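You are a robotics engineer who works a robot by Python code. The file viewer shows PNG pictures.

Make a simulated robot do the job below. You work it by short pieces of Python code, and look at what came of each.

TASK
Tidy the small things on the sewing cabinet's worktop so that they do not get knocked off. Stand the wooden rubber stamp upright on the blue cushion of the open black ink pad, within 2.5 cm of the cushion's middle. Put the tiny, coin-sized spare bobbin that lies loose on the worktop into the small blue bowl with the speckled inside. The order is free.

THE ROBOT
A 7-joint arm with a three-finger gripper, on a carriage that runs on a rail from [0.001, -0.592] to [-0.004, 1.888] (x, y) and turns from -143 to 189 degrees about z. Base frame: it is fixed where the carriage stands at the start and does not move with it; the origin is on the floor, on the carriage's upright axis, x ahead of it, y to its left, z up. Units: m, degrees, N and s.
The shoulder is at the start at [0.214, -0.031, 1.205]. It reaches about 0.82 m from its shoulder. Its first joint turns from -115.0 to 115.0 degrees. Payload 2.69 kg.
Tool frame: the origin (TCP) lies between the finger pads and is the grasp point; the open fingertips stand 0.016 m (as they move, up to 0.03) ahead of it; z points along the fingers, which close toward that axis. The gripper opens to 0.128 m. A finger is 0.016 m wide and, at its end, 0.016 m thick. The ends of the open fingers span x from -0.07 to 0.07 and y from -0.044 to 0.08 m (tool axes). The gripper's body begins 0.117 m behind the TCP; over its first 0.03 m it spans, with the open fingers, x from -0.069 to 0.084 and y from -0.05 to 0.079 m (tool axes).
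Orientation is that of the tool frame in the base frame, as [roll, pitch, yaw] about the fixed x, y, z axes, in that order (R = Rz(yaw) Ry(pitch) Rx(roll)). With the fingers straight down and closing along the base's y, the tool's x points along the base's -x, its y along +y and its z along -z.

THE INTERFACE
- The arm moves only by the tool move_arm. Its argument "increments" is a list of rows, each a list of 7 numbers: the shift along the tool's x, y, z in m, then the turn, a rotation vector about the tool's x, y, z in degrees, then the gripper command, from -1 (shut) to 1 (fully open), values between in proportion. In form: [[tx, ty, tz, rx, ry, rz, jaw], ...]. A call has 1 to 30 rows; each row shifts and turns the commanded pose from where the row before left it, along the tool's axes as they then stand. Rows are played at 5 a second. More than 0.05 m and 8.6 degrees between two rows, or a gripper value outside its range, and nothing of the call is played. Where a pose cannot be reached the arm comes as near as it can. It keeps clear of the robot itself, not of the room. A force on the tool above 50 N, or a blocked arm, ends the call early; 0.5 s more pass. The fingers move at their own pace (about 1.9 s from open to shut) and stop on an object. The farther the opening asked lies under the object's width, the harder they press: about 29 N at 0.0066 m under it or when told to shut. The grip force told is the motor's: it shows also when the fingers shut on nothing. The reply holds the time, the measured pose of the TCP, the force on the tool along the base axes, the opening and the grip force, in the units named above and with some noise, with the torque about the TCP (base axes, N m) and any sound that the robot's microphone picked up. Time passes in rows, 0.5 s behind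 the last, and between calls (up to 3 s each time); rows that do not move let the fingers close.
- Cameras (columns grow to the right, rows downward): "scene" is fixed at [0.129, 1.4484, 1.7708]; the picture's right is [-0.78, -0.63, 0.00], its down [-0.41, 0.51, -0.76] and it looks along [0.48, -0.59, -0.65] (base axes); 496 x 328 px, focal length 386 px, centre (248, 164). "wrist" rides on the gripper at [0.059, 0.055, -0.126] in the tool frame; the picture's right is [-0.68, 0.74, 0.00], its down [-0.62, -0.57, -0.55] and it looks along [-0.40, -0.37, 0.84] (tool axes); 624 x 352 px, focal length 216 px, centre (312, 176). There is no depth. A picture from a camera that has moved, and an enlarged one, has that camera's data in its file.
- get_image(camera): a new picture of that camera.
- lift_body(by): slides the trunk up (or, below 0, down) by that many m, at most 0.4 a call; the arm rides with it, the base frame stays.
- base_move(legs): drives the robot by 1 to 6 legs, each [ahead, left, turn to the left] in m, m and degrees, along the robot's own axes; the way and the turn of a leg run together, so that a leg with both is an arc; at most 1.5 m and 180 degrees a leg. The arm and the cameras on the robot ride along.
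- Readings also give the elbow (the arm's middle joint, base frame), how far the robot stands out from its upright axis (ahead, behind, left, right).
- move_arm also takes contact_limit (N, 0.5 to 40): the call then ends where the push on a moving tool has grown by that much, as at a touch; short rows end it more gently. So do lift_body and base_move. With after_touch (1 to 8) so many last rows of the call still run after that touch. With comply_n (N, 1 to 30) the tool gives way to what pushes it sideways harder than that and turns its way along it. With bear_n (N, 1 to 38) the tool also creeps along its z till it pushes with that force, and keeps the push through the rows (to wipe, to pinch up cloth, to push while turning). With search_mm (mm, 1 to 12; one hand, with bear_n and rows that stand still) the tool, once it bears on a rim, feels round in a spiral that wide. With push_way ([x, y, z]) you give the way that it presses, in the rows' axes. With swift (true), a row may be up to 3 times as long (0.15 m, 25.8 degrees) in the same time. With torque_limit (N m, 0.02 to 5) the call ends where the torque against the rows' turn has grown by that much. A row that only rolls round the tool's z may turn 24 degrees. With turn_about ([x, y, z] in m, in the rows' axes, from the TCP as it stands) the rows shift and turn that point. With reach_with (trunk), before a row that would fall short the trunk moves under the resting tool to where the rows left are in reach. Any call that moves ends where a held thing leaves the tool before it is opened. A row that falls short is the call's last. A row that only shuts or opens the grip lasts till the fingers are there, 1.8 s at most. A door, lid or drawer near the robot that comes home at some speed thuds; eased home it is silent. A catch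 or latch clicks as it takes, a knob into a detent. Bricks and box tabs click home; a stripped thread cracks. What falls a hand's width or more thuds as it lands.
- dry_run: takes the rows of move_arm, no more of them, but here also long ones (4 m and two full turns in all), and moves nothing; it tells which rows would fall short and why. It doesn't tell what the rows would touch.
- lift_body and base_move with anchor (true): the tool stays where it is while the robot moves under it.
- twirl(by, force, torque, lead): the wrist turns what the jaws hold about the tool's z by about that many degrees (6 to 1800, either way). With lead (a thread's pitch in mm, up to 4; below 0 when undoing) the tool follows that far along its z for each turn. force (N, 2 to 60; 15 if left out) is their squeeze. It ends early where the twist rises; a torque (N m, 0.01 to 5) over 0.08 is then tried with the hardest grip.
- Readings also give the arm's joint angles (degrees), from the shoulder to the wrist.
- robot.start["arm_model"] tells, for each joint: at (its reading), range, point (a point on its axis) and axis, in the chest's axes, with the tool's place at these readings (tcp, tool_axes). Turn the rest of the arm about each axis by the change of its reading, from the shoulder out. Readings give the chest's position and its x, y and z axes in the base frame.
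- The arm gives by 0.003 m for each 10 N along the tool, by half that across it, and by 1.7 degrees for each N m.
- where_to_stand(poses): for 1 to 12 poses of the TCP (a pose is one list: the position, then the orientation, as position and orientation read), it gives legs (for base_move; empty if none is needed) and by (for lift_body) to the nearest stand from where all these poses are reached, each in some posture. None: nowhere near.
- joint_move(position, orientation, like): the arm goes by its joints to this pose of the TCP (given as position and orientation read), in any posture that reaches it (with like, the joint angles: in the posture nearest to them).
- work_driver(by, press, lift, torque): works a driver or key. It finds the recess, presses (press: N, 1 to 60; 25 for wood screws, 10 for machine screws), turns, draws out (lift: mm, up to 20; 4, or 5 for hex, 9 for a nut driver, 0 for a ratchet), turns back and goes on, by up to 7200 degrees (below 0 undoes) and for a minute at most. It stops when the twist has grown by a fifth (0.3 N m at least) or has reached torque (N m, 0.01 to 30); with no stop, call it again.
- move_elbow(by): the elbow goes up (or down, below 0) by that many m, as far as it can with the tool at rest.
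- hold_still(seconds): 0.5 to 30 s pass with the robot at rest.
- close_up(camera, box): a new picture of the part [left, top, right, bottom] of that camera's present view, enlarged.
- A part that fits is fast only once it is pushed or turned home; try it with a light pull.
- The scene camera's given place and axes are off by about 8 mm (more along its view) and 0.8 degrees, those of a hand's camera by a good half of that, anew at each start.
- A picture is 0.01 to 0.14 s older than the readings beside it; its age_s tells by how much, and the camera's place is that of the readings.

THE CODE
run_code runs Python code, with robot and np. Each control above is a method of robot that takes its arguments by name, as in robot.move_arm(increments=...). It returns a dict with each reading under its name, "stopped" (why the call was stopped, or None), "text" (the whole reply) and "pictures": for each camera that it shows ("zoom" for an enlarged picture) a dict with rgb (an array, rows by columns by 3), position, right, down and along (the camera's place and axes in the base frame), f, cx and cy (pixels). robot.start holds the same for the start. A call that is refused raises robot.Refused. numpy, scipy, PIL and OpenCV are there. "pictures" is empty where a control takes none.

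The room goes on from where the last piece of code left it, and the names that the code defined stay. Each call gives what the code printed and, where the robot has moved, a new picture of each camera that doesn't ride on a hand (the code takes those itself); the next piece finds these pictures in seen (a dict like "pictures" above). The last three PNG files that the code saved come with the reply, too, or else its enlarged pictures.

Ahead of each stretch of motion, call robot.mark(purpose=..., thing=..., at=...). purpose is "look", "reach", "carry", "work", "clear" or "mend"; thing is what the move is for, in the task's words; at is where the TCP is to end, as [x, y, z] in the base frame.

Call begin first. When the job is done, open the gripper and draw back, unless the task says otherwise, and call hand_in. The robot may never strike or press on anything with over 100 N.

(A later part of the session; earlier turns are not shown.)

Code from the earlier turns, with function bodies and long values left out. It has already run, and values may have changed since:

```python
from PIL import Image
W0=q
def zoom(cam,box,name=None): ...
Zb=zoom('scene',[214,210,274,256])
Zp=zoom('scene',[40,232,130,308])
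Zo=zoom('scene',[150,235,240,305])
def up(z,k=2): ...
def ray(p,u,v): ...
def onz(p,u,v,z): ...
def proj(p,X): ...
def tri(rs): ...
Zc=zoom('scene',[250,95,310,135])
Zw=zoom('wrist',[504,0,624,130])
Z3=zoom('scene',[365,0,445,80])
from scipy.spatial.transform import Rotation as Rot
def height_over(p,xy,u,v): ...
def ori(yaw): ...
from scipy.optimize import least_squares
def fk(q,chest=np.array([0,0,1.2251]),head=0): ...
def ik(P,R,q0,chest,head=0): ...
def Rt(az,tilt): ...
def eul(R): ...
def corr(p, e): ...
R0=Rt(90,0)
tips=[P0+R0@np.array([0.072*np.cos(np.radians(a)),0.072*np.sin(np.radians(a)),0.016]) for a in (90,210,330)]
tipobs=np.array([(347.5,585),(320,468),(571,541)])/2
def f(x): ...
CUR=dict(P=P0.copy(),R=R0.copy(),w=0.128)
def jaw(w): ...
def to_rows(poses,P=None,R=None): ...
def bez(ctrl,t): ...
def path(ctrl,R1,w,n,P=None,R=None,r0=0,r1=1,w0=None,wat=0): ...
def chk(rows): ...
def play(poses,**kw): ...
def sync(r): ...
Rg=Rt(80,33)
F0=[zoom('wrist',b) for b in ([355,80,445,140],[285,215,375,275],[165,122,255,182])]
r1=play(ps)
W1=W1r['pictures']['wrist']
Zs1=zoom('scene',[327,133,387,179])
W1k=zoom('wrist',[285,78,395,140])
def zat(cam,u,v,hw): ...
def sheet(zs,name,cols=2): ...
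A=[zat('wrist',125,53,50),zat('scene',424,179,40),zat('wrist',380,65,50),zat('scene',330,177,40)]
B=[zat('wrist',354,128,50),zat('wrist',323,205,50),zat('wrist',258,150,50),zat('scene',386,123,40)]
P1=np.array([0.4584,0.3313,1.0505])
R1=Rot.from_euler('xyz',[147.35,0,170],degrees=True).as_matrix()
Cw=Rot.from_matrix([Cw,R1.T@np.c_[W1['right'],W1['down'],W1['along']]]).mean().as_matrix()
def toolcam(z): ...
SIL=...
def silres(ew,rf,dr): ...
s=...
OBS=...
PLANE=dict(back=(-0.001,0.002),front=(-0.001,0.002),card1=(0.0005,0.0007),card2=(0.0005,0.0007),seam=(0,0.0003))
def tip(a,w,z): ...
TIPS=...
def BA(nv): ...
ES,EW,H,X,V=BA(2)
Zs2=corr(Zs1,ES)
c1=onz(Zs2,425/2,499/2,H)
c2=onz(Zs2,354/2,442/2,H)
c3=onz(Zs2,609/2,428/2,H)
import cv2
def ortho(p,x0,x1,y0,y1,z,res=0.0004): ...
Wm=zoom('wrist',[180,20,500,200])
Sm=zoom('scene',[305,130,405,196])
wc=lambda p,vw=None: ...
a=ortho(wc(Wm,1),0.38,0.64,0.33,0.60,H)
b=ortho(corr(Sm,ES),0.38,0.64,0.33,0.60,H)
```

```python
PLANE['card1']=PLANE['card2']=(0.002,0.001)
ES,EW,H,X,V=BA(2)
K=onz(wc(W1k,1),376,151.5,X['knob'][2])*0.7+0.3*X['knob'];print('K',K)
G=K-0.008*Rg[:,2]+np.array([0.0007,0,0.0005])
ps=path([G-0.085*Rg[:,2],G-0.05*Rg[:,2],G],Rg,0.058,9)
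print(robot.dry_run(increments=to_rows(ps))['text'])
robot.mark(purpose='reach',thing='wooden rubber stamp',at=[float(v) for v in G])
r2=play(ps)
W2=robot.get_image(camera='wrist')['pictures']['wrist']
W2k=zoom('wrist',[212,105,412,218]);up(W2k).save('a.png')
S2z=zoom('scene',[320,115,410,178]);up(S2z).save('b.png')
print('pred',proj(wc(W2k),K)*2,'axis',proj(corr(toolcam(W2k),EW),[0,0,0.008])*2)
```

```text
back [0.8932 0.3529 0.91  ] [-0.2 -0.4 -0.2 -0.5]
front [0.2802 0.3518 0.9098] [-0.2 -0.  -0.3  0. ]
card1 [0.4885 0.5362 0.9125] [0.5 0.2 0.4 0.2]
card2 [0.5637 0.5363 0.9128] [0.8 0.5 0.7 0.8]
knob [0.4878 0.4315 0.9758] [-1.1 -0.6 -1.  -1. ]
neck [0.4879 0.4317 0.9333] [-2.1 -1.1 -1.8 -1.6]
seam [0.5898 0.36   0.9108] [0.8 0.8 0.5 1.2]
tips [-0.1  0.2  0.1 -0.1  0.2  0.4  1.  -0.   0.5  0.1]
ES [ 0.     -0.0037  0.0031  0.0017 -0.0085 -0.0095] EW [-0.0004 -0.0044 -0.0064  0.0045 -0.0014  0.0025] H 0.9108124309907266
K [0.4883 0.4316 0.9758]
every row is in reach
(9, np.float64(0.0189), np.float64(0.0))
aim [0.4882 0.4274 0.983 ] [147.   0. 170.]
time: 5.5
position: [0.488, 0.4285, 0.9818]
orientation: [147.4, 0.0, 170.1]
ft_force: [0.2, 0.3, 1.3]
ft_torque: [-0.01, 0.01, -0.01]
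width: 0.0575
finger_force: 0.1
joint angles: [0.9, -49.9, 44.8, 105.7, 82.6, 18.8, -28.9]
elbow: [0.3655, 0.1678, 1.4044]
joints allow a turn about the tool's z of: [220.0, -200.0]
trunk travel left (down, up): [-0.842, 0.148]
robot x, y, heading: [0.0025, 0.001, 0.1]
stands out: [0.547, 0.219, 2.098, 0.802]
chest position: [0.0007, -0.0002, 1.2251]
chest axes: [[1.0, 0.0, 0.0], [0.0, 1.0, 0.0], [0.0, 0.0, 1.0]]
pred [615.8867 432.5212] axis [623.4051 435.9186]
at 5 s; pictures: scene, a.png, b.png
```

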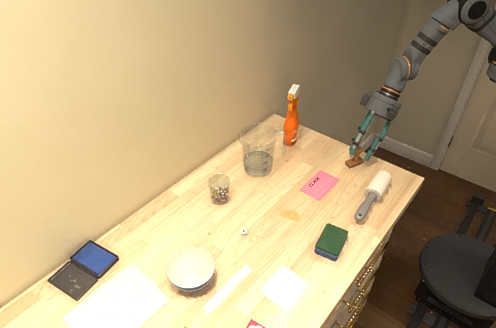

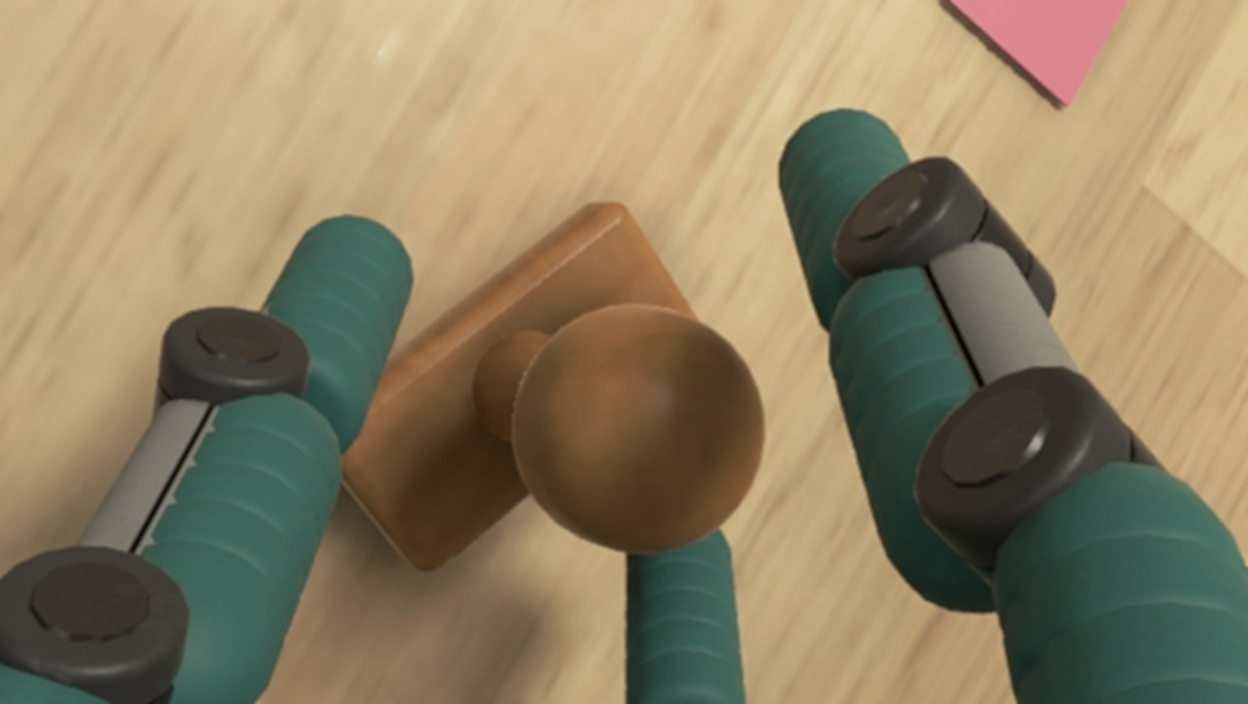

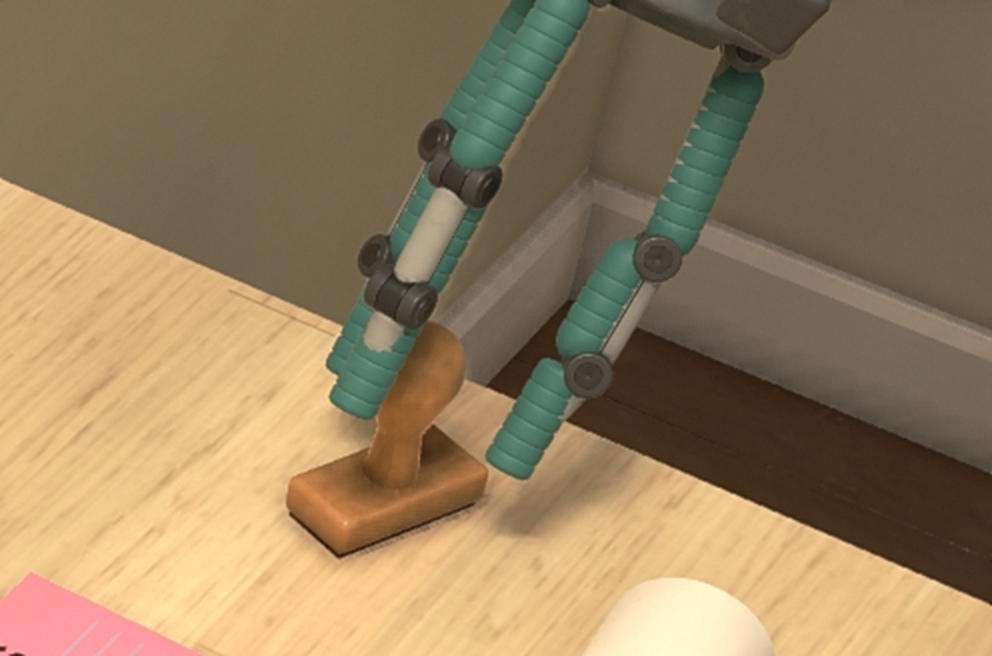

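```python
OBS['knob'].append((W2k,2,638/2,428/2,1.5));OBS['card2'].append((W2k,2,1067/2,105/2,1.5));OBS['neck'].append((W2k,2,530/2,387/2,2))
OBS['plank']=[(W2k,2,1143/2,184/2,2),(A[3],'s',772-624,459-352,1.5)];PLANE['plank']=(0,0.0003)
ES,EW,H,X,V=BA(3);print(V)
print({k:v for k,v in W2k.items() if k!='rgb'})
for dia in (0.0312,0.0322):
    o,d=ray(corr(toolcam(W2k),EW),319,214);dist=dia/2/np.sin(np.arctan(62.5/W2k['f']));print(dia,o+d*dist)
R2=Rot.from_euler('xyz',r2['orientation'],degrees=True).as_matrix()
P2=(np.array(r2['position'])+W2k['position']-R2@[0.059,0.055,-0.126]+fk(np.array(r2['joint angles']),np.array(r2['chest position']))[0])/3
print(P2,W2k['position']-R2@[0.059,0.055,-0.126],R2.T@(X['knob']-P2))
print('stamp corner then/now',onz(corr(Zs1,ES),425/2,499/2,H),onz(corr(S2z,ES),338/2,556/2,H))
```

```text
back [0.8941 0.3535 0.9109] [-0.3 -0.2 -0.4 -0.5]
front [0.2805 0.3522 0.9098] [-0.  -0.1 -0.  -0.1]
card1 [0.4895 0.5368 0.9127] [0.4 0.1 0.4 0.2]
card2 [0.5649 0.5363 0.9129] [ 0.   1.   0.9  0.7  1.1 -0.6]
knob [0.489  0.4322 0.9761] [-0.3 -0.8 -1.7 -1.2 -0.8  0. ]
neck [0.4893 0.4324 0.9336] [-1.2 -1.4 -2.6 -1.9 -1.4  0.1]
seam [0.5909 0.3599 0.9111] [0.8 0.5 0.5 0.8]
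plank [0.5915 0.5348 0.9111] [0.3 0.5 0.2 0.8]
tips [0.  0.3 0.1 0.1 0.2 0.4 1.7 0.2 1.2 0.2]
ES [-0.0008 -0.004   0.0018  0.0022 -0.0088 -0.0075] EW [-0.0005 -0.0039 -0.0076  0.0035 -0.0005  0.0033] H 0.9111009665823027
[[-0.0001 -0.0002  0.0001  0.0003 -0.0007 -0.0006]
 [-0.0002 -0.0004 -0.0002 -0.0004 -0.0002  0.0006]
 [-0.0014 -0.0001 -0.0007  0.0004 -0.0005  0.0004]]
{'position': array([0.4265, 0.4165, 1.1193]), 'right': array([0.7729, 0.4957, 0.3962]), 'down': array([ 0.4749, -0.866 ,  0.157 ]), 'along': array([ 0.4209,  0.0668, -0.9046]), 'f': 674.4, 'cx': 312.0, 'cy': 221.2, 'age_s': 0.039}
0.0312 [-0.003  -0.0003  0.0125]
0.0322 [-0.0052 -0.0022  0.0171]
[0.4881 0.4278 0.9827] [0.4883 0.4276 0.9835] [-0.0001  0.0002  0.0079]
stamp corner then/now [0.4888 0.4568 0.9111] [0.4936 0.4635 0.9111]
at 5 s; pictures: none, as the robot has not moved
```

```python
Zs3=zoom('scene',[327,133,387,179]);up(Zs3).save('a.png');print(Zs3['age_s'])
del OBS['knob']
OBS['neck']=[(W2k,2,530/2,387/2,2),(S2z,'s',394/2,473/2,1.5)]
ES,EW,H,X,V=BA(3);print(V)
z=corr(S2z,ES);c2=onz(z,289/2,514/2,H);c3=onz(z,473/2,505/2,H);print('mid',(c2+c3)/2)
K=onz(wc(W2k,2),319,214,H+0.0595);print(K,R2.T@(K-P2),'dia',2*62.5/W2k['f']*np.linalg.norm(K-wc(W2k,2)['position']))
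print('W1 knob',onz(wc(W1k,1),376,151.5,H+0.0595))
```

```text
0.117
back [0.8936 0.3524 0.9102] [-0.2 -0.3 -0.2 -0.3]
front [0.2805 0.3517 0.9094] [-0.3 -0.2 -0.5 -0.3]
card1 [0.4892 0.5362 0.9125] [-0.2 -0.3 -0.2 -0.5]
card2 [0.5644 0.536  0.9128] [ 0.2  0.3  0.3  0.1  0.2 -0.3]
neck [0.4921 0.434  0.9287] [-0.6 -0.3 -0.8 -0.6]
seam [0.5904 0.3598 0.9111] [0.4 0.4 0.2 0.5]
plank [0.5908 0.5347 0.9112] [-0.1  0.5 -0.2  0.7]
tips [-0.4  0.1 -0.2 -0.1 -0.1  0.2  0.9 -0.1  0.4 -0.1]
ES [ 0.0008 -0.0036  0.002   0.0023 -0.0094 -0.0077] EW [-0.0001 -0.0039 -0.0067  0.0049 -0.0031  0.0023] H 0.911101628555257
[[-0.0001 -0.0001  0.      0.0002 -0.0002 -0.0004]
 [ 0.0001  0.0002 -0.0003 -0.0004  0.0002  0.0001]
 [-0.0005 -0.0002 -0.0001  0.0003 -0.0006  0.0001]]
mid [0.4929 0.4333 0.9111]
[0.4925 0.4336 0.9706] [-0.0034 -0.0011  0.0137] dia 0.031567552420057335
W1 knob [0.4922 0.4343 0.9706]
at 5 s; pictures: a.png
```

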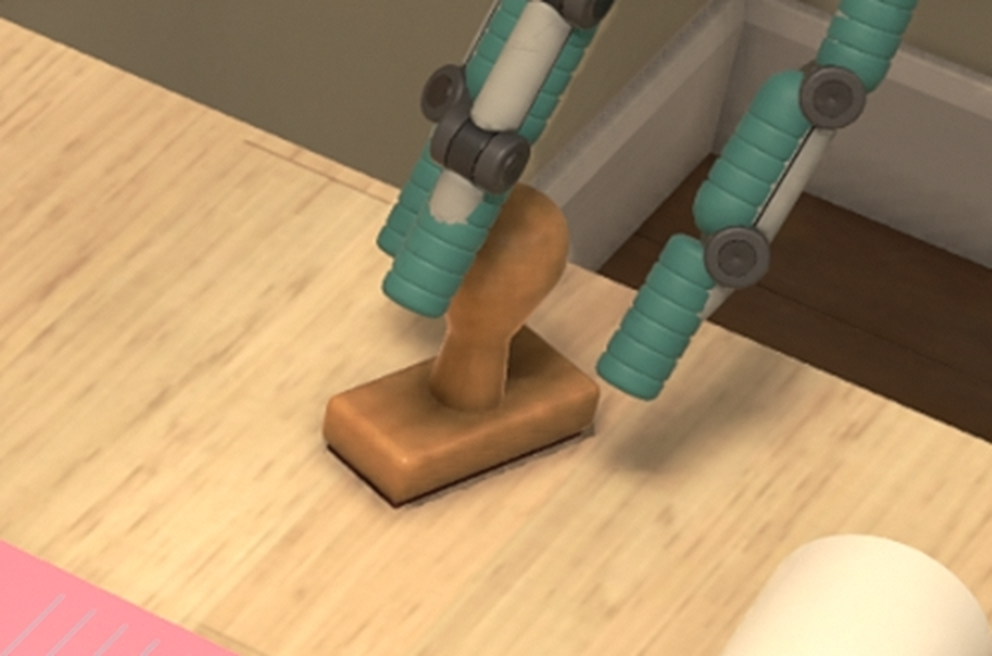

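```python
G=CUR['P']+Rg@np.array([-0.0035,-0.001,0.0015])
robot.mark(purpose='reach',thing='wooden rubber stamp',at=[float(v) for v in G])
r3=play([(G,Rg,0.046),(G,Rg,0.020),(G,Rg,0.020)])
W3k=zoom('wrist',[212,105,412,218]);up(W3k).save('a.png')
Zs4=zoom('scene',[327,133,387,179]);up(Zs4).save('b.png')
```

```text
(3, np.float64(0.0039), np.float64(0.0))
aim [0.4917 0.4267 0.9812] [147.   0. 170.]
time: 6.7
position: [0.4914, 0.4279, 0.981]
orientation: [146.9, 0.3, 170.3]
ft_force: [-0.3, 0.0, -0.3]
mean force: [0.19, 0.26, 0.0]
ft_torque: [0.01, 0.02, 0.02]
width: 0.0305
finger_force: 27.5
joint angles: [2.1, -51.1, 45.6, 104.7, 83.8, 18.7, -30.3]
elbow: [0.3675, 0.1664, 1.4011]
joints allow a turn about the tool's z of: [220.0, -200.0]
trunk travel left (down, up): [-0.842, 0.148]
robot x, y, heading: [0.0025, 0.001, 0.1]
stands out: [0.55, 0.219, 2.098, 0.802]
chest position: [0.0007, -0.0002, 1.2251]
chest axes: [[1.0, 0.0, 0.0], [0.0, 1.0, 0.0], [0.0, 0.0, 1.0]]
at 7 s; pictures: scene, a.png, b.png
```

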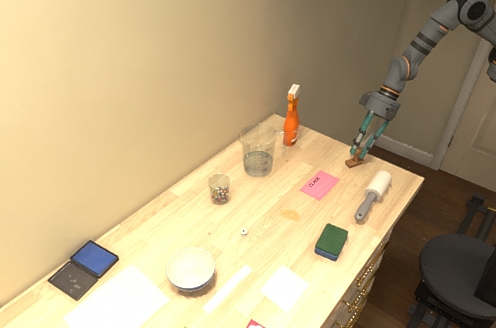

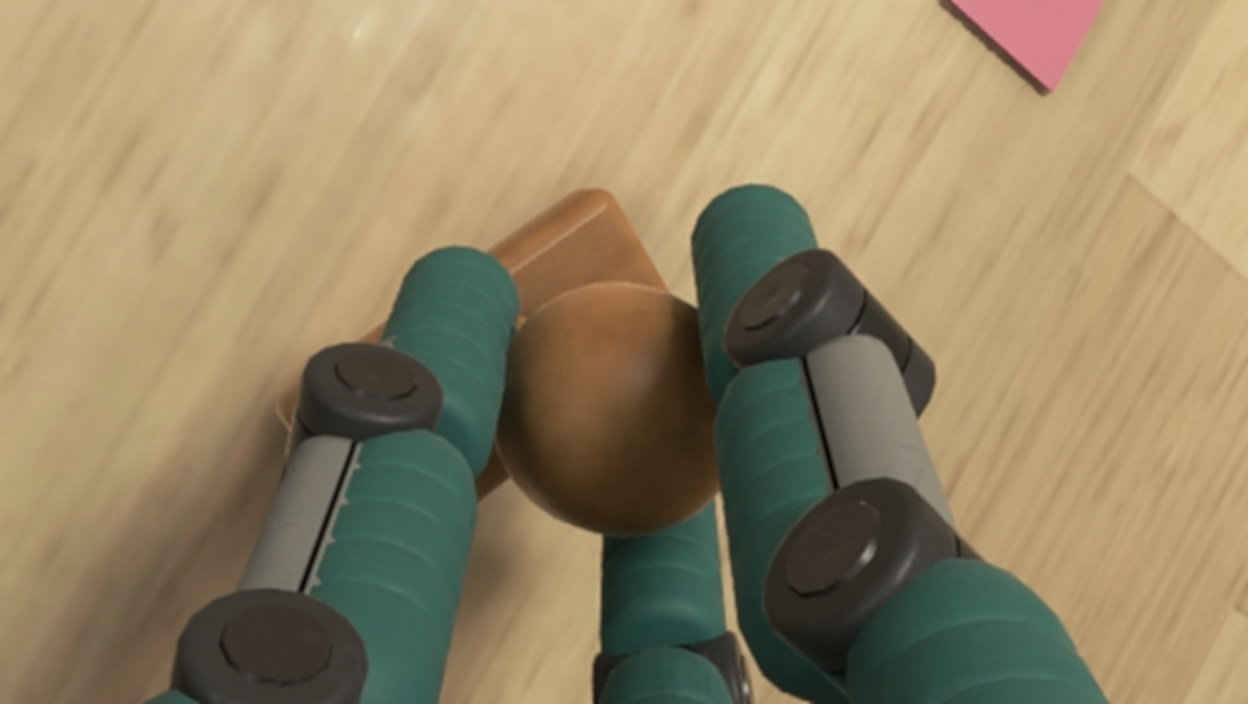

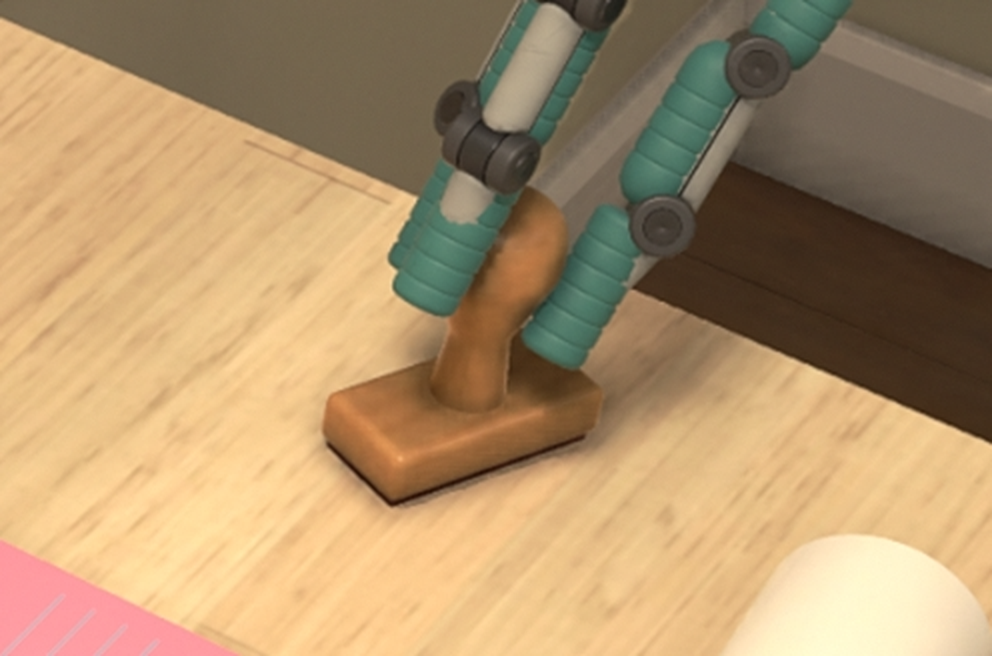

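```python
cs=np.array([onz(corr(Zp,ES),u/2,v/2,H+0.012) for u,v in [(541,87),(770,219),(614,368),(385,224)]]);PAD=cs.mean(0);print(cs,PAD,'wall',onz(corr(Zp,ES),0,492/2,H),onz(corr(Zp,ES),694/2,0,H))
BASE_T=Rg.T@(np.array([K[0],K[1],H])-G);print(BASE_T)
Rp=Rt(23,33);PL=PAD-Rp@BASE_T;print(PL)
q=np.array(r3['joint angles']);L=G+[-0.004,0.02,0.115]
q=ik(L,Rg,q,np.array([0,0,1.2251]))[0];print(q)
for yb in (1.07,1.12):
    qq=q;Rz=Rot.from_euler('z',-30,degrees=True).as_matrix();Pc=Rz@L+[0,yb,0]
    for p,r,w in path([PL+[0,0,0.1],PL],Rp,0.02,8,P=Pc,R=Rz@Rg):
        qq,e=ik(p,r,qq,np.array([0,yb,1.2251]),-30);print(yb,p,qq,e)
robot.mark(purpose='carry',thing='wooden rubber stamp',at=[float(v) for v in PL])
r4=play(path([G+[0,0,0.08],L],Rg,0.020,6))
W4k=zoom('wrist',[212,105,412,218]);up(W4k).save('a.png')
```

```text
[[0.8889 1.2063 0.9231]
 [0.7907 1.1906 0.9231]
 [0.7821 1.2517 0.9231]
 [0.88   1.2666 0.9231]] [0.8354 1.2288 0.9231] wall [0.8925 1.3859 0.9111] [0.892  1.1502 0.9111]
[ 0.0004 -0.0324  0.0626]
[0.8292 1.2257 0.9932]
[-15.1 -30.6  27.3 105.7  37.4  29.8  10.6]
1.07 [0.6625 1.2142 1.0957] [-17.1 -27.9  29.1 102.4  34.7  30.2  14.4] 0.0
1.07 [0.69   1.2161 1.0938] [-20.5 -23.7  32.5  96.6  30.2  31.1  20.6] 0.0
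1.07 [0.7244 1.2185 1.089 ] [-24.6 -18.5  37.4  88.5  24.3  32.6  28.4] 0.0
1.07 [0.7613 1.221  1.079 ] [-28.9 -13.3  43.7  78.5  17.8  34.6  36.9] 0.0
1.07 [0.7952 1.2234 1.0613] [-32.8  -8.9  51.2  67.6  11.8  36.7  45. ] 0.0
1.07 [0.8185 1.225  1.0359] [-35.8  -5.8  58.2  59.2   7.6  37.   51.9] 0.0
1.07 [0.8278 1.2256 1.01  ] [-37.8  -3.9  62.6  56.2   5.7  34.5  57.4] 0.0
1.07 [0.8292 1.2257 0.9932] [-39.   -3.   64.4  56.4   5.1  31.6  60.8] 0.0
1.12 [0.6624 1.2596 1.0957] [-16.5 -28.1  29.1 102.6  35.   30.4  13.6] 0.0
1.12 [0.6898 1.2541 1.0938] [-18.9 -24.1  32.3  97.1  30.9  31.6  18.7] 0.0
1.12 [0.724  1.2471 1.089 ] [-21.9 -19.3  36.9  89.4  25.8  33.2  25. ] 0.0
1.12 [0.7608 1.2396 1.0792] [-25.1 -14.4  42.9  80.1  20.4  35.   32. ] 0.0
1.12 [0.7947 1.2327 1.0617] [-28.2 -10.1  49.9  70.3  15.4  36.6  38.8] 0.0
1.12 [0.8182 1.2279 1.0363] [-30.7  -7.1  56.4  62.9  12.3  36.1  44.8] 0.0
1.12 [0.8277 1.226  1.0102] [-32.4  -5.4  60.6  60.6  11.3  33.   49.5] 0.0
1.12 [0.8292 1.2257 0.9932] [-33.4  -4.6  62.4  61.   11.4  29.8  52.5] 0.0
(6, np.float64(0.0253), np.float64(0.0))
aim [0.4877 0.4467 1.0962] [147.   0. 170.]
time: 8.4
position: [0.4869, 0.4452, 1.096]
orientation: [147.1, 0.2, 170.2]
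ft_force: [-0.4, 0.3, -0.5]
ft_torque: [0.04, 0.03, -0.02]
width: 0.0305
finger_force: 27.8
joint angles: [-20.0, -24.1, 26.2, 107.8, 39.5, 29.8, 6.7]
elbow: [0.322, 0.1648, 1.4668]
joints allow a turn about the tool's z of: [180.0, -210.0]
trunk travel left (down, up): [-0.842, 0.148]
robot x, y, heading: [0.0025, 0.001, 0.1]
stands out: [0.546, 0.219, 2.098, 0.802]
chest position: [0.0006, -0.0001, 1.2251]
chest axes: [[1.0, 0.0, 0.0001], [0.0, 1.0, 0.0], [-0.0001, 0.0, 1.0]]
at 8 s; pictures: scene, a.png
```

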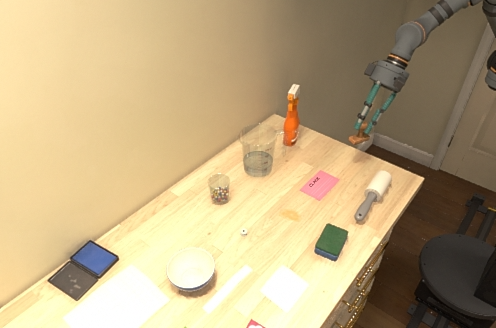

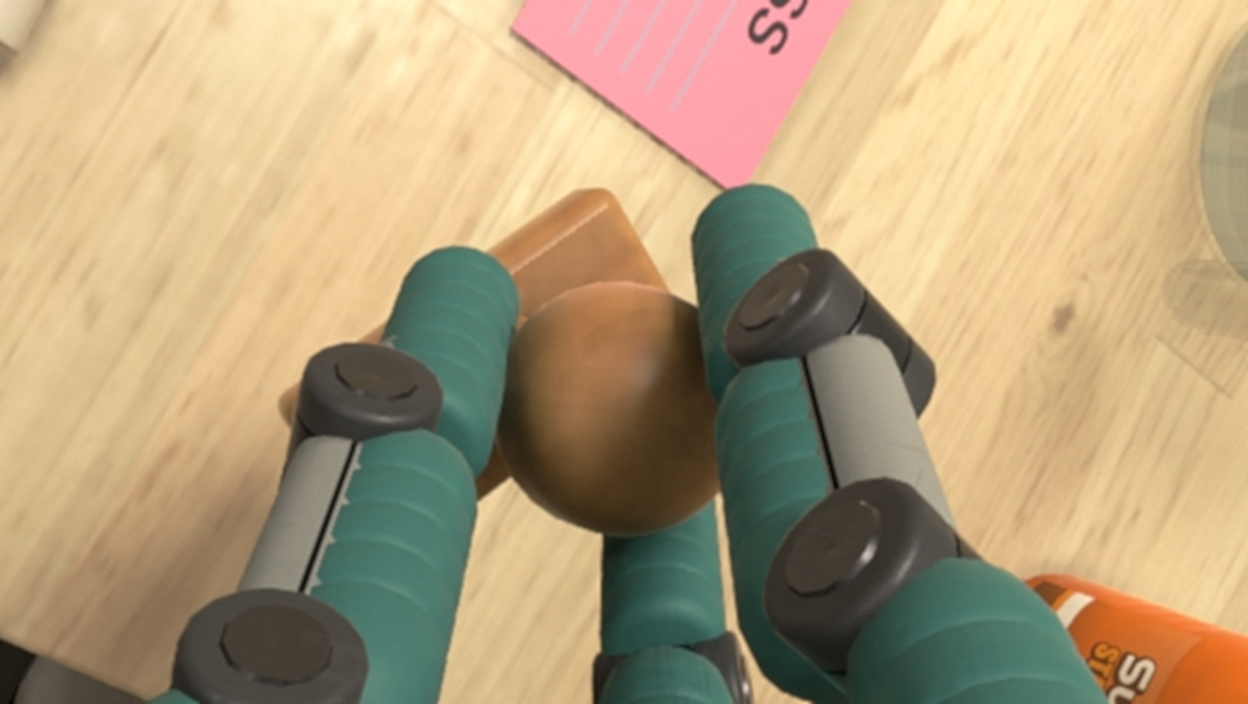

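```python
robot.mark(purpose='carry',thing='wooden rubber stamp',at=[float(v) for v in PL])
r5=robot.base_move(legs=[[0,1.08,-28]]);print(r5['text'])
W5=robot.get_image(camera='wrist')['pictures']['wrist'];up(W5).save('a.png')
W5k=zoom('wrist',[212,105,412,218]);up(W5k).save('b.png')
S5=robot.get_image(camera='scene')['pictures']['scene'];up(S5).save('c.png')
```

```text
time: 14.3
position: [0.6396, 1.2004, 1.0956]
orientation: [147.0, 0.2, 141.8]
ft_force: [0.4, -0.7, -0.8]
ft_torque: [-0.04, -0.01, 0.02]
width: 0.0305
finger_force: 27.0
joint angles: [-19.8, -24.2, 26.3, 107.8, 39.7, 29.7, 6.5]
elbow: [0.3583, 1.0297, 1.4674]
trunk travel left (down, up): [-0.842, 0.148]
robot x, y, heading: [0.0004, 1.041, -28.5]
stands out: [0.989, 0.614, 0.987, 1.675]
chest position: [-0.0021, 1.04, 1.2253]
chest axes: [[0.879, -0.4769, 0.0002], [0.4769, 0.879, -0.0001], [-0.0001, 0.0001, 1.0]]
cut short: leg 1
at 14 s; pictures: scene, a.png, b.png, c.png
```

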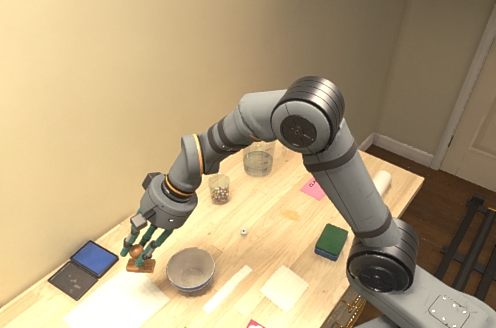

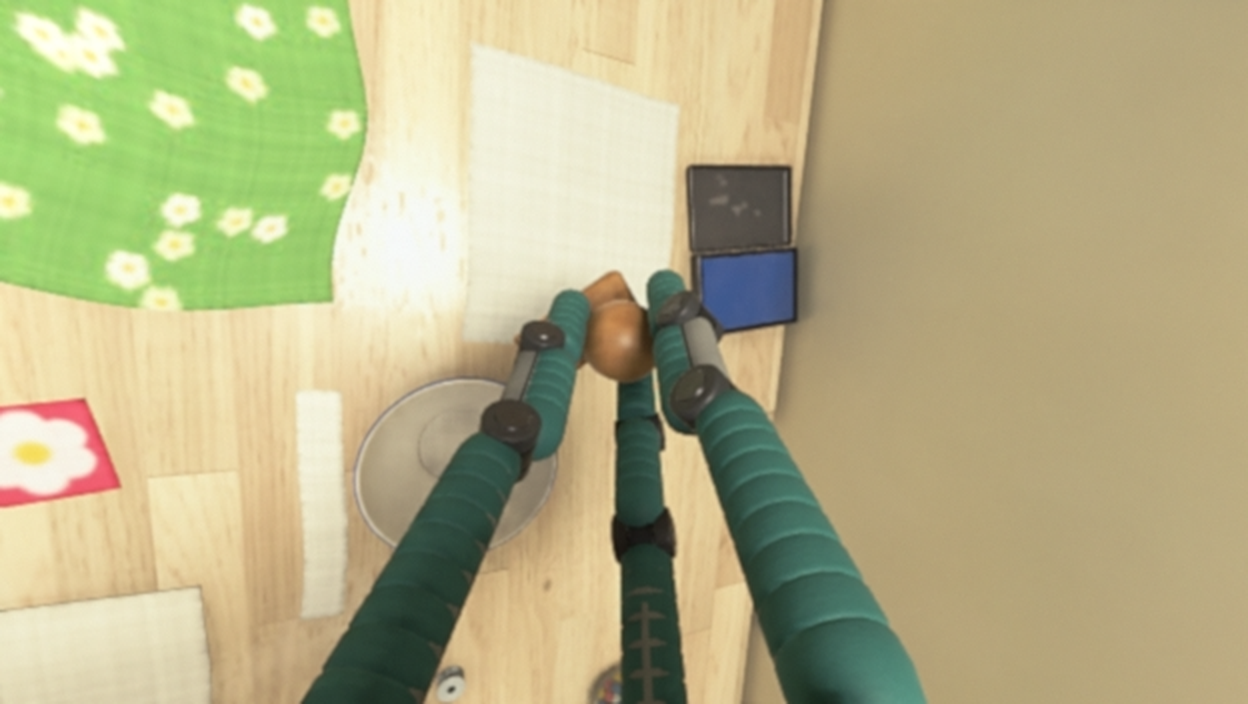

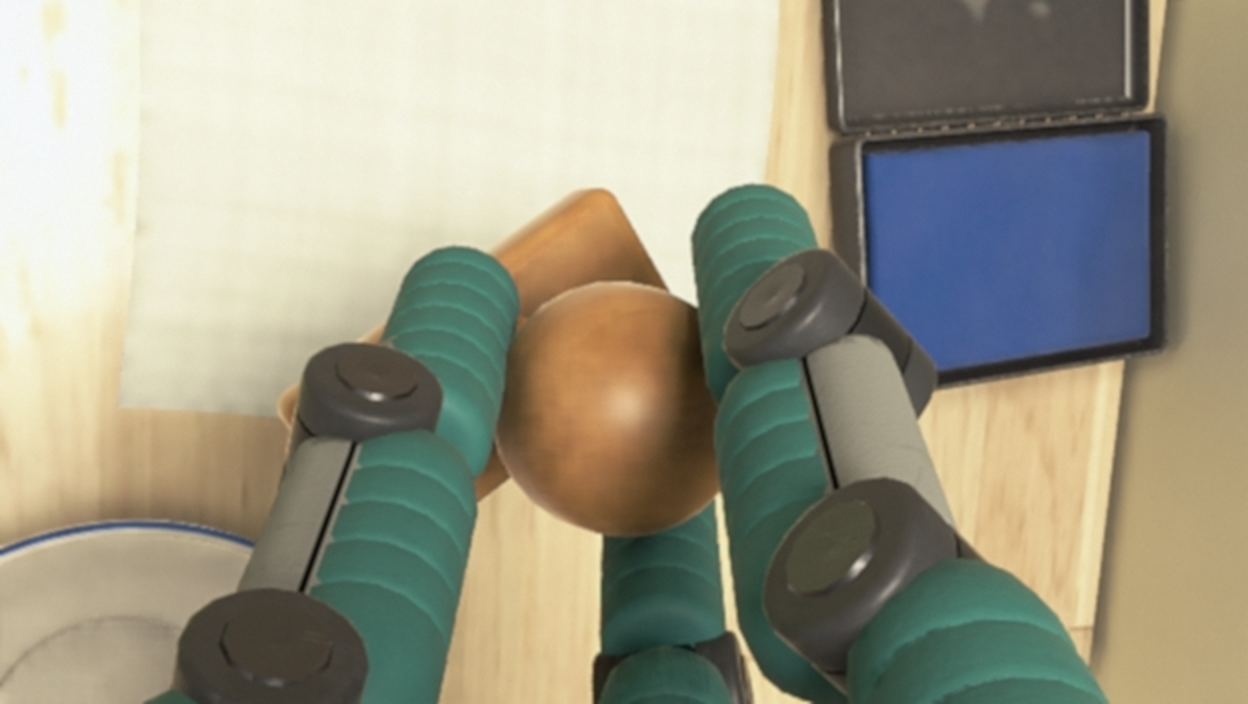

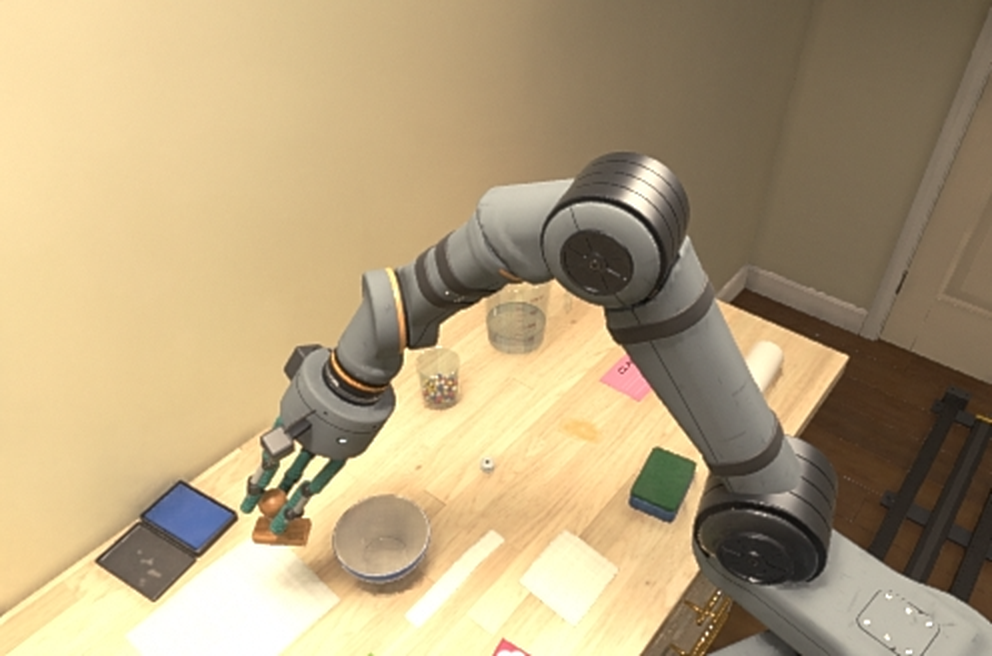

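```python
C=[zat('scene',85,270,57),zat('scene',244,233,33),zat('wrist',226,335,50),zat('wrist',215,225,52)]
sheet(C,'a.png')
S5k=zat('scene',140,256,36);up(S5k).save('b.png')
S5b=zat('scene',191,270,42);up(S5b).save('c.png')
print({k:v for k,v in W5k.items() if k!='rgb'})
```

```text
{'position': array([0.5773, 1.2195, 1.2301]), 'right': array([0.9112, 0.0663, 0.4066]), 'down': array([ 0.0026, -0.9879,  0.155 ]), 'along': array([ 0.412 , -0.1402, -0.9004]), 'f': 674.4, 'cx': 312.0, 'cy': 221.2, 'age_s': 0.033}
at 14 s; pictures: a.png, b.png, c.png
```

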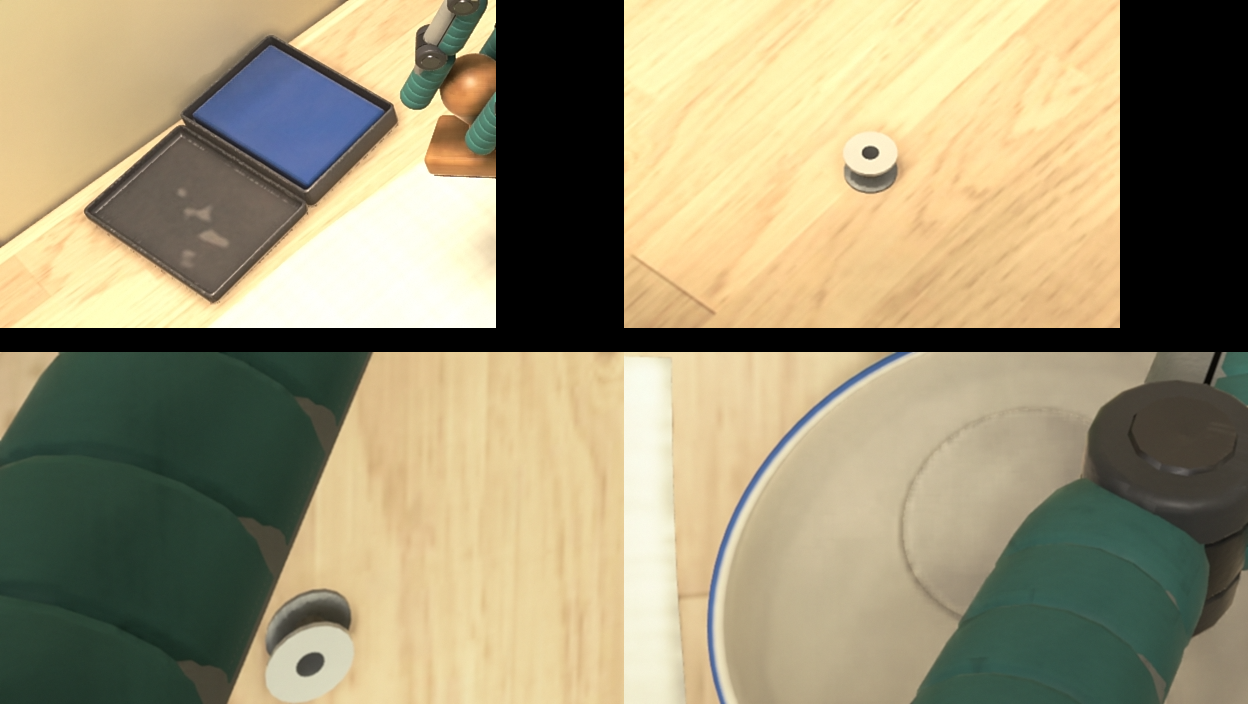

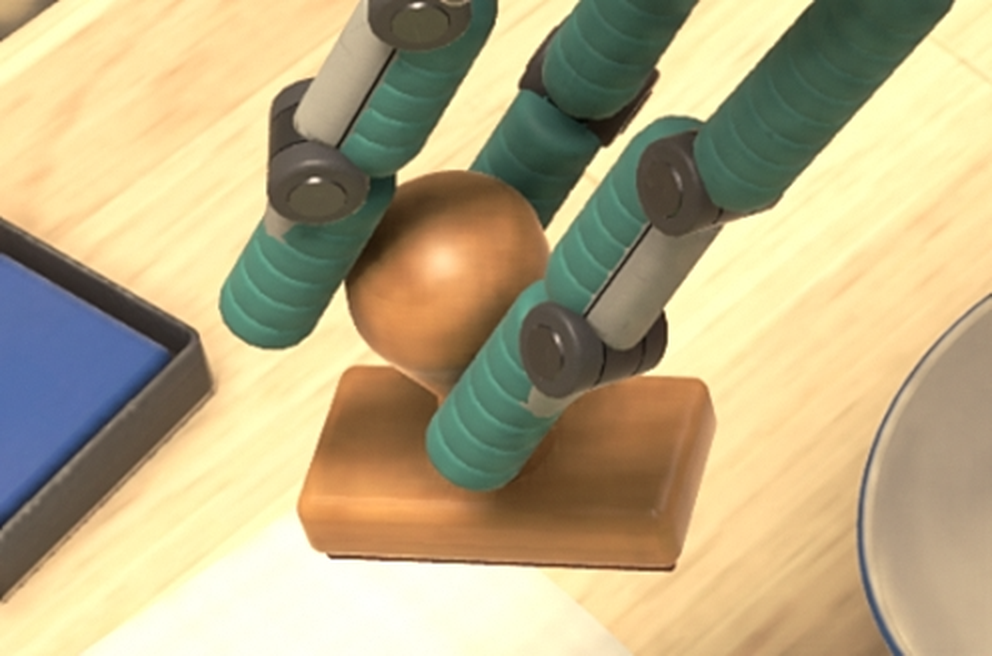

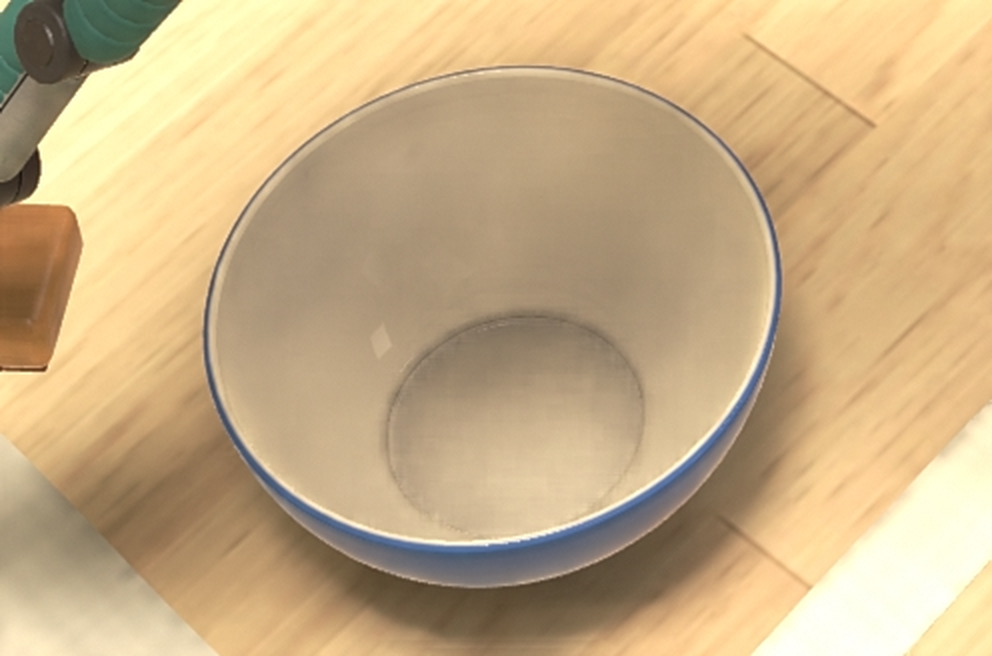

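```python
Rz=Rot.from_euler('z',np.degrees(np.arctan2(0.4769,0.879)),degrees=True).as_matrix()
Pc=Rz@(L-[0.0006,-0.0001,0])+[-0.0021,1.04,0];Rc=Rz@Rg;print(Pc,eul(Rc),fk(np.array(r5['joint angles']),np.array(r5['chest position']),-28.48)[0],W5k['position']-Rc@[0.059,0.055,-0.126])
P5=(np.array(r5['position'])+W5k['position']-Rc@[0.059,0.055,-0.126])/2;R5=Rot.from_euler('xyz',r5['orientation'],degrees=True).as_matrix()
TIPS.append((S5k,P5+R5@[0,0,0.012],np.array([449,272])/2))
OBS['p1']=[(W5k,3,1150/2,337/2,1.5),(Zp,'s',541/2,87/2,1.5)]
OBS['p3']=[(W5k,3,866/2,154/2,1.5),(Zp,'s',614/2,368/2,1.5)]
OBS['p4']=[(W5k,3,1149/2,131/2,1.5),(Zp,'s',385/2,224/2,1.5)]
OBS['bob']=[(C[2],3,310,664-352,1.5),(Zb,'s',493.5/2,299/2,1)];PLANE['bob']=(0.0115,0.001)
OBS['cloth']=[(W5k,3,120/2,405/2,2),(Zo,'s',266/2,610/2,1.5)];PLANE['cloth']=(0.001,0.001)
ES,EW,H,X,V=BA(4);print(V)
zc=np.mean([X[k][2] for k in('p1','p3','p4')])
cs=np.array([onz(corr(Zp,ES),u/2,v/2,zc) for u,v in [(541,87),(770,219),(614,368),(385,224)]]);PAD=cs.mean(0);print(cs,PAD,np.degrees(np.arctan2(*(cs[0]-cs[1])[1::-1])),'wall',onz(corr(Zp,ES),0,492/2,H),onz(corr(Zp,ES),694/2,0,H))
zb=(P5+R5@BASE_T)[2];a=onz(corr(S5k,ES),329/2,558/2,zb);b=onz(corr(S5k,ES),674/2,571/2,zb);print(a,b,np.degrees(np.arctan2(*(a-b)[1::-1])),np.linalg.norm(a-b),P5+R5@BASE_T)
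CUR['P']=Pc;CUR['R']=Rc
Rp=Rt(24,33);PL=PAD+[-0.003,0,0]-Rp@BASE_T;print(PL)
ps=path([PL+[-0.04,-0.005,0.10],PL+[0,0,0.07],PL+[0,0,0.012]],Rp,0.02,11)
print(robot.dry_run(increments=to_rows(ps+[(PL-[0,0,0.006],Rp,0.02)]))['text'])
qq=np.array(r5['joint angles'])
for p,r,w in ps: qq,e=ik(p,r,qq,np.array(r5['chest position']),-28.48)
print(qq,e)
```

```text
[0.2129 1.665  1.0962] [ 147.       0.    -161.518] [0.6394 1.2003 1.0955] [0.6261 1.2595 1.0945]
back [0.9006 0.3549 0.9001] [0.6 0.7 0.6 1. ]
front [0.2761 0.3537 0.9021] [-1.2  0.1 -1.8  0.6]
card1 [0.4888 0.5423 0.9038] [-0.7 -0.4 -0.6 -0.6]
card2 [0.5655 0.5422 0.9036] [ 0.6  0.3  0.3  0.1 -0.2 -0.3]
neck [0.4917 0.4381 0.9218] [-0.7 -0.3 -0.9 -0.8]
seam [0.5917 0.3622 0.9021] [ 0.4  1.6 -0.   2.7]
plank [0.5924 0.541  0.902 ] [ 0.   0.4 -0.   0.6]
p1 [0.9189 1.2215 0.8817] [-1.4 -0.5 -0.6 -1.4]
p3 [0.8003 1.2709 0.8865] [ 0.9 -0.1  0.7  0.6]
p4 [0.9009 1.2872 0.8905] [-1.3 -0.3 -0.6 -1.2]
bob [0.5888 0.9261 0.9129] [ 0.1  0.5 -0.4  0.4]
cloth [0.5932 1.1996 0.9013] [-0.2 -5.9  3.  -3.9]
tips [ 0.4  1.3  0.6  2.  -0.8  2.5  3.2 -4.4  0.8 -4.  -2.8  4.9]
ES [-0.0216  0.0145 -0.0243  0.0069 -0.0004 -0.0179] EW [ 0.0014 -0.0064 -0.0025  0.0143 -0.0111  0.0035] H 0.9019585296499627
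[[ 0.0002  0.0004 -0.0002 -0.0006  0.001   0.0012]
 [-0.0004  0.0013 -0.0008 -0.0022 -0.0007 -0.0004]
 [-0.0009 -0.0003 -0.      0.0004 -0.0013 -0.0001]
 [-0.001  -0.0038 -0.0005  0.0066 -0.0044  0.001 ]]
[[0.9129 1.2236 0.8862]
 [0.8111 1.2069 0.8862]
 [0.8016 1.2709 0.8862]
 [0.903  1.2867 0.8862]] [0.8572 1.247  0.8862] 9.324460244504438 wall [0.8899 1.4134 0.902 ] [0.892  1.1747 0.902 ]
[0.652  1.2583 1.0249] [0.607  1.2237 1.0249] 37.52954101467186 0.056706978948825607 [0.6371 1.2355 1.0249]
[0.848  1.2438 0.9563]
every row is in reach
[-43.8   1.   81.2  25.1  -4.6  48.2  63.2] 0.01
at 14 s; pictures: scene
```

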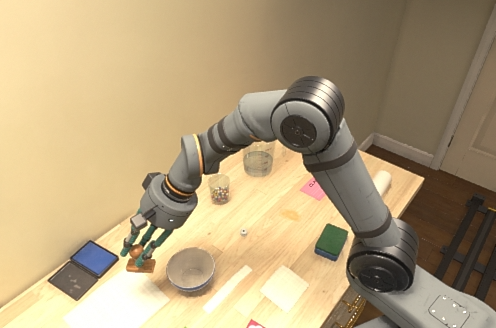

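```python
Rz=Rot.from_euler('z',np.degrees(np.arctan2(-0.4769,0.879)),degrees=True).as_matrix()
Pc=Rz@(L-[0.0006,-0.0001,0])+[-0.0021,1.04,0];Rc=Rz@Rg;print(Pc,eul(Rc),W5k['position']-Rc@[0.059,0.055,-0.126])
P5=(np.array(r5['position'])+W5k['position']-Rc@[0.059,0.055,-0.126])/2
TIPS[-1]=(S5k,P5+R5@[0,0,0.012],np.array([449,272])/2)
ES,EW,H,X,V=BA(4);print(V)
zc=np.mean([X[k][2] for k in('p1','p3','p4')])
cs=np.array([onz(corr(Zp,ES),u/2,v/2,zc) for u,v in [(541,87),(770,219),(614,368),(385,224)]]);PAD=cs.mean(0);print(cs,PAD,np.degrees(np.arctan2(*(cs[0]-cs[1])[1::-1])),'wall',onz(corr(Zp,ES),0,492/2,H),onz(corr(Zp,ES),694/2,0,H))
zb=(P5+R5@BASE_T)[2];a=onz(corr(S5k,ES),329/2,558/2,zb);b=onz(corr(S5k,ES),674/2,571/2,zb);print(a,b,np.degrees(np.arctan2(*(a-b)[1::-1])),np.linalg.norm(a-b),P5+R5@BASE_T)
CUR['P']=Pc;CUR['R']=Rc
Rp=Rt(24,33);PL=PAD+[-0.003,0,0]-Rp@BASE_T;print(PL)
ps=path([PL+[-0.04,-0.005,0.10],PL+[0,0,0.07],PL+[0,0,0.012]],Rp,0.02,11)
print(robot.dry_run(increments=to_rows(ps+[(PL-[0,0,0.006],Rp,0.02)]))['text'])
qq=np.array(r5['joint angles'])
for p,r,w in ps: qq,e=ik(p,r,qq,np.array(r5['chest position']),-28.48)
print(qq,e,chk(to_rows(ps)))
```

```text
[0.6391 1.2005 1.0962] [147.      0.    141.518] [0.6375 1.2004 1.0945]
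back [0.8953 0.352  0.9087] [-0.1 -0.  -0.1 -0.1]
front [0.2795 0.3506 0.908 ] [-0.  -0.1 -0.  -0.2]
card1 [0.4894 0.536  0.9109] [-0.2 -0.3 -0.2 -0.5]
card2 [0.565  0.5358 0.9112] [ 0.2  0.3  0.2  0.   0.  -0.3]
neck [0.4925 0.4331 0.9269] [-0.6 -0.3 -0.8 -0.6]
seam [0.5915 0.3587 0.9095] [0.1 0.3 0.  0.4]
plank [0.5915 0.5345 0.9095] [-0.3  0.4 -0.2  0.6]
p1 [0.8891 1.209  0.9224] [-0.5 -0.2 -0.2 -0.5]
p3 [0.7817 1.2545 0.9216] [ 0.1 -0.   0.1  0.1]
p4 [0.8788 1.2698 0.923 ] [-0.1 -0.  -0.  -0.1]
bob [0.5891 0.9095 0.9208] [ 0.2  0.3 -0.1  0.4]
cloth [0.5938 1.1819 0.9103] [-0.2 -0.3  0.  -0.3]
tips [-0.2  0.4  0.   0.3 -0.   0.6  1.  -0.6  0.4 -0.6  0.2  0.5]
ES [ 0.0007 -0.0004 -0.0014  0.0038 -0.0101 -0.0085] EW [ 0.0005 -0.0037 -0.0078  0.0014 -0.0065 -0.0002] H 0.9094307281392872
[[-0.     -0.      0.      0.0001 -0.0002 -0.0001]
 [ 0.0001  0.0002 -0.0002 -0.0003  0.0002  0.0002]
 [-0.0008 -0.0003 -0.      0.0004 -0.0011 -0.0001]
 [-0.0001  0.0002 -0.0003 -0.0009 -0.0008 -0.0011]]
[[0.8885 1.2093 0.9223]
 [0.79   1.1934 0.9223]
 [0.7812 1.2547 0.9223]
 [0.8794 1.2697 0.9223]] [0.8348 1.2318 0.9223] 9.150783860901422 wall [0.8924 1.3892 0.9094] [0.8925 1.1528 0.9094]
[0.6572 1.2325 1.0249] [0.6119 1.1983 1.0249] 37.098340761938545 0.056826028779216234 [0.6427 1.2059 1.0249]
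[0.8256 1.2286 0.9924]
every row is in reach
[-42.8   0.7  64.7  53.    2.3  35.1  62.4] 0.0 (11, np.float64(0.0282), np.float64(3.31))
at 14 s; pictures: scene
```

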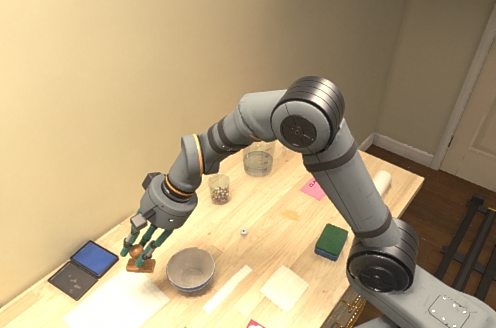

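```python
PL[2]=G[2]+zc-H
ps=path([PL+[-0.04,-0.005,0.10],PL+[0,0,0.07],PL+[0,0,0.012]],Rp,0.02,11)
robot.mark(purpose='carry',thing='wooden rubber stamp',at=[float(v) for v in PL])
r6=play(ps)
W6k=zoom('wrist',[192,95,432,230]);up(W6k).save('a.png')
S6k=zoom('scene',[40,212,150,308]);up(S6k).save('b.png')
W6=robot.get_image(camera='wrist')['pictures']['wrist'];up(W6).save('c.png')
print([proj(wc(W6k),c)*2 for c in cs]);print([proj(corr(S6k,ES),c)*2 for c in cs])
```

```text
(11, np.float64(0.0281), np.float64(3.31))
aim [0.8256 1.2286 1.0061] [147.   0. 114.]
time: 16.8
position: [0.8259, 1.2297, 1.0061]
orientation: [146.7, 0.4, 114.3]
ft_force: [-0.3, 0.4, 0.2]
ft_torque: [0.0, 0.01, -0.02]
width: 0.0305
finger_force: 27.5
joint angles: [-43.6, 1.6, 64.3, 53.6, 2.5, 34.4, 62.0]
elbow: [0.4698, 1.1143, 1.3208]
joints allow a turn about the tool's z of: [120.0, -240.0]
trunk travel left (down, up): [-0.842, 0.148]
robot x, y, heading: [0.0004, 1.0412, -28.5]
stands out: [0.989, 0.614, 0.987, 1.675]
chest position: [-0.0018, 1.0399, 1.2253]
chest axes: [[0.8789, -0.4769, -0.0001], [0.4769, 0.8789, 0.0], [0.0001, 0.0, 1.0]]
[array([743.4625, 335.492 ]), array([383.5564, 608.9108]), array([201.439 , 361.9407]), array([613.1083,  93.9056])]
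[array([463.1633, 205.6269]), array([644.454 , 310.1387]), array([520.967 , 428.0865]), array([339.6773, 314.0749])]
at 17 s; pictures: scene, a.png, b.png, c.png
```

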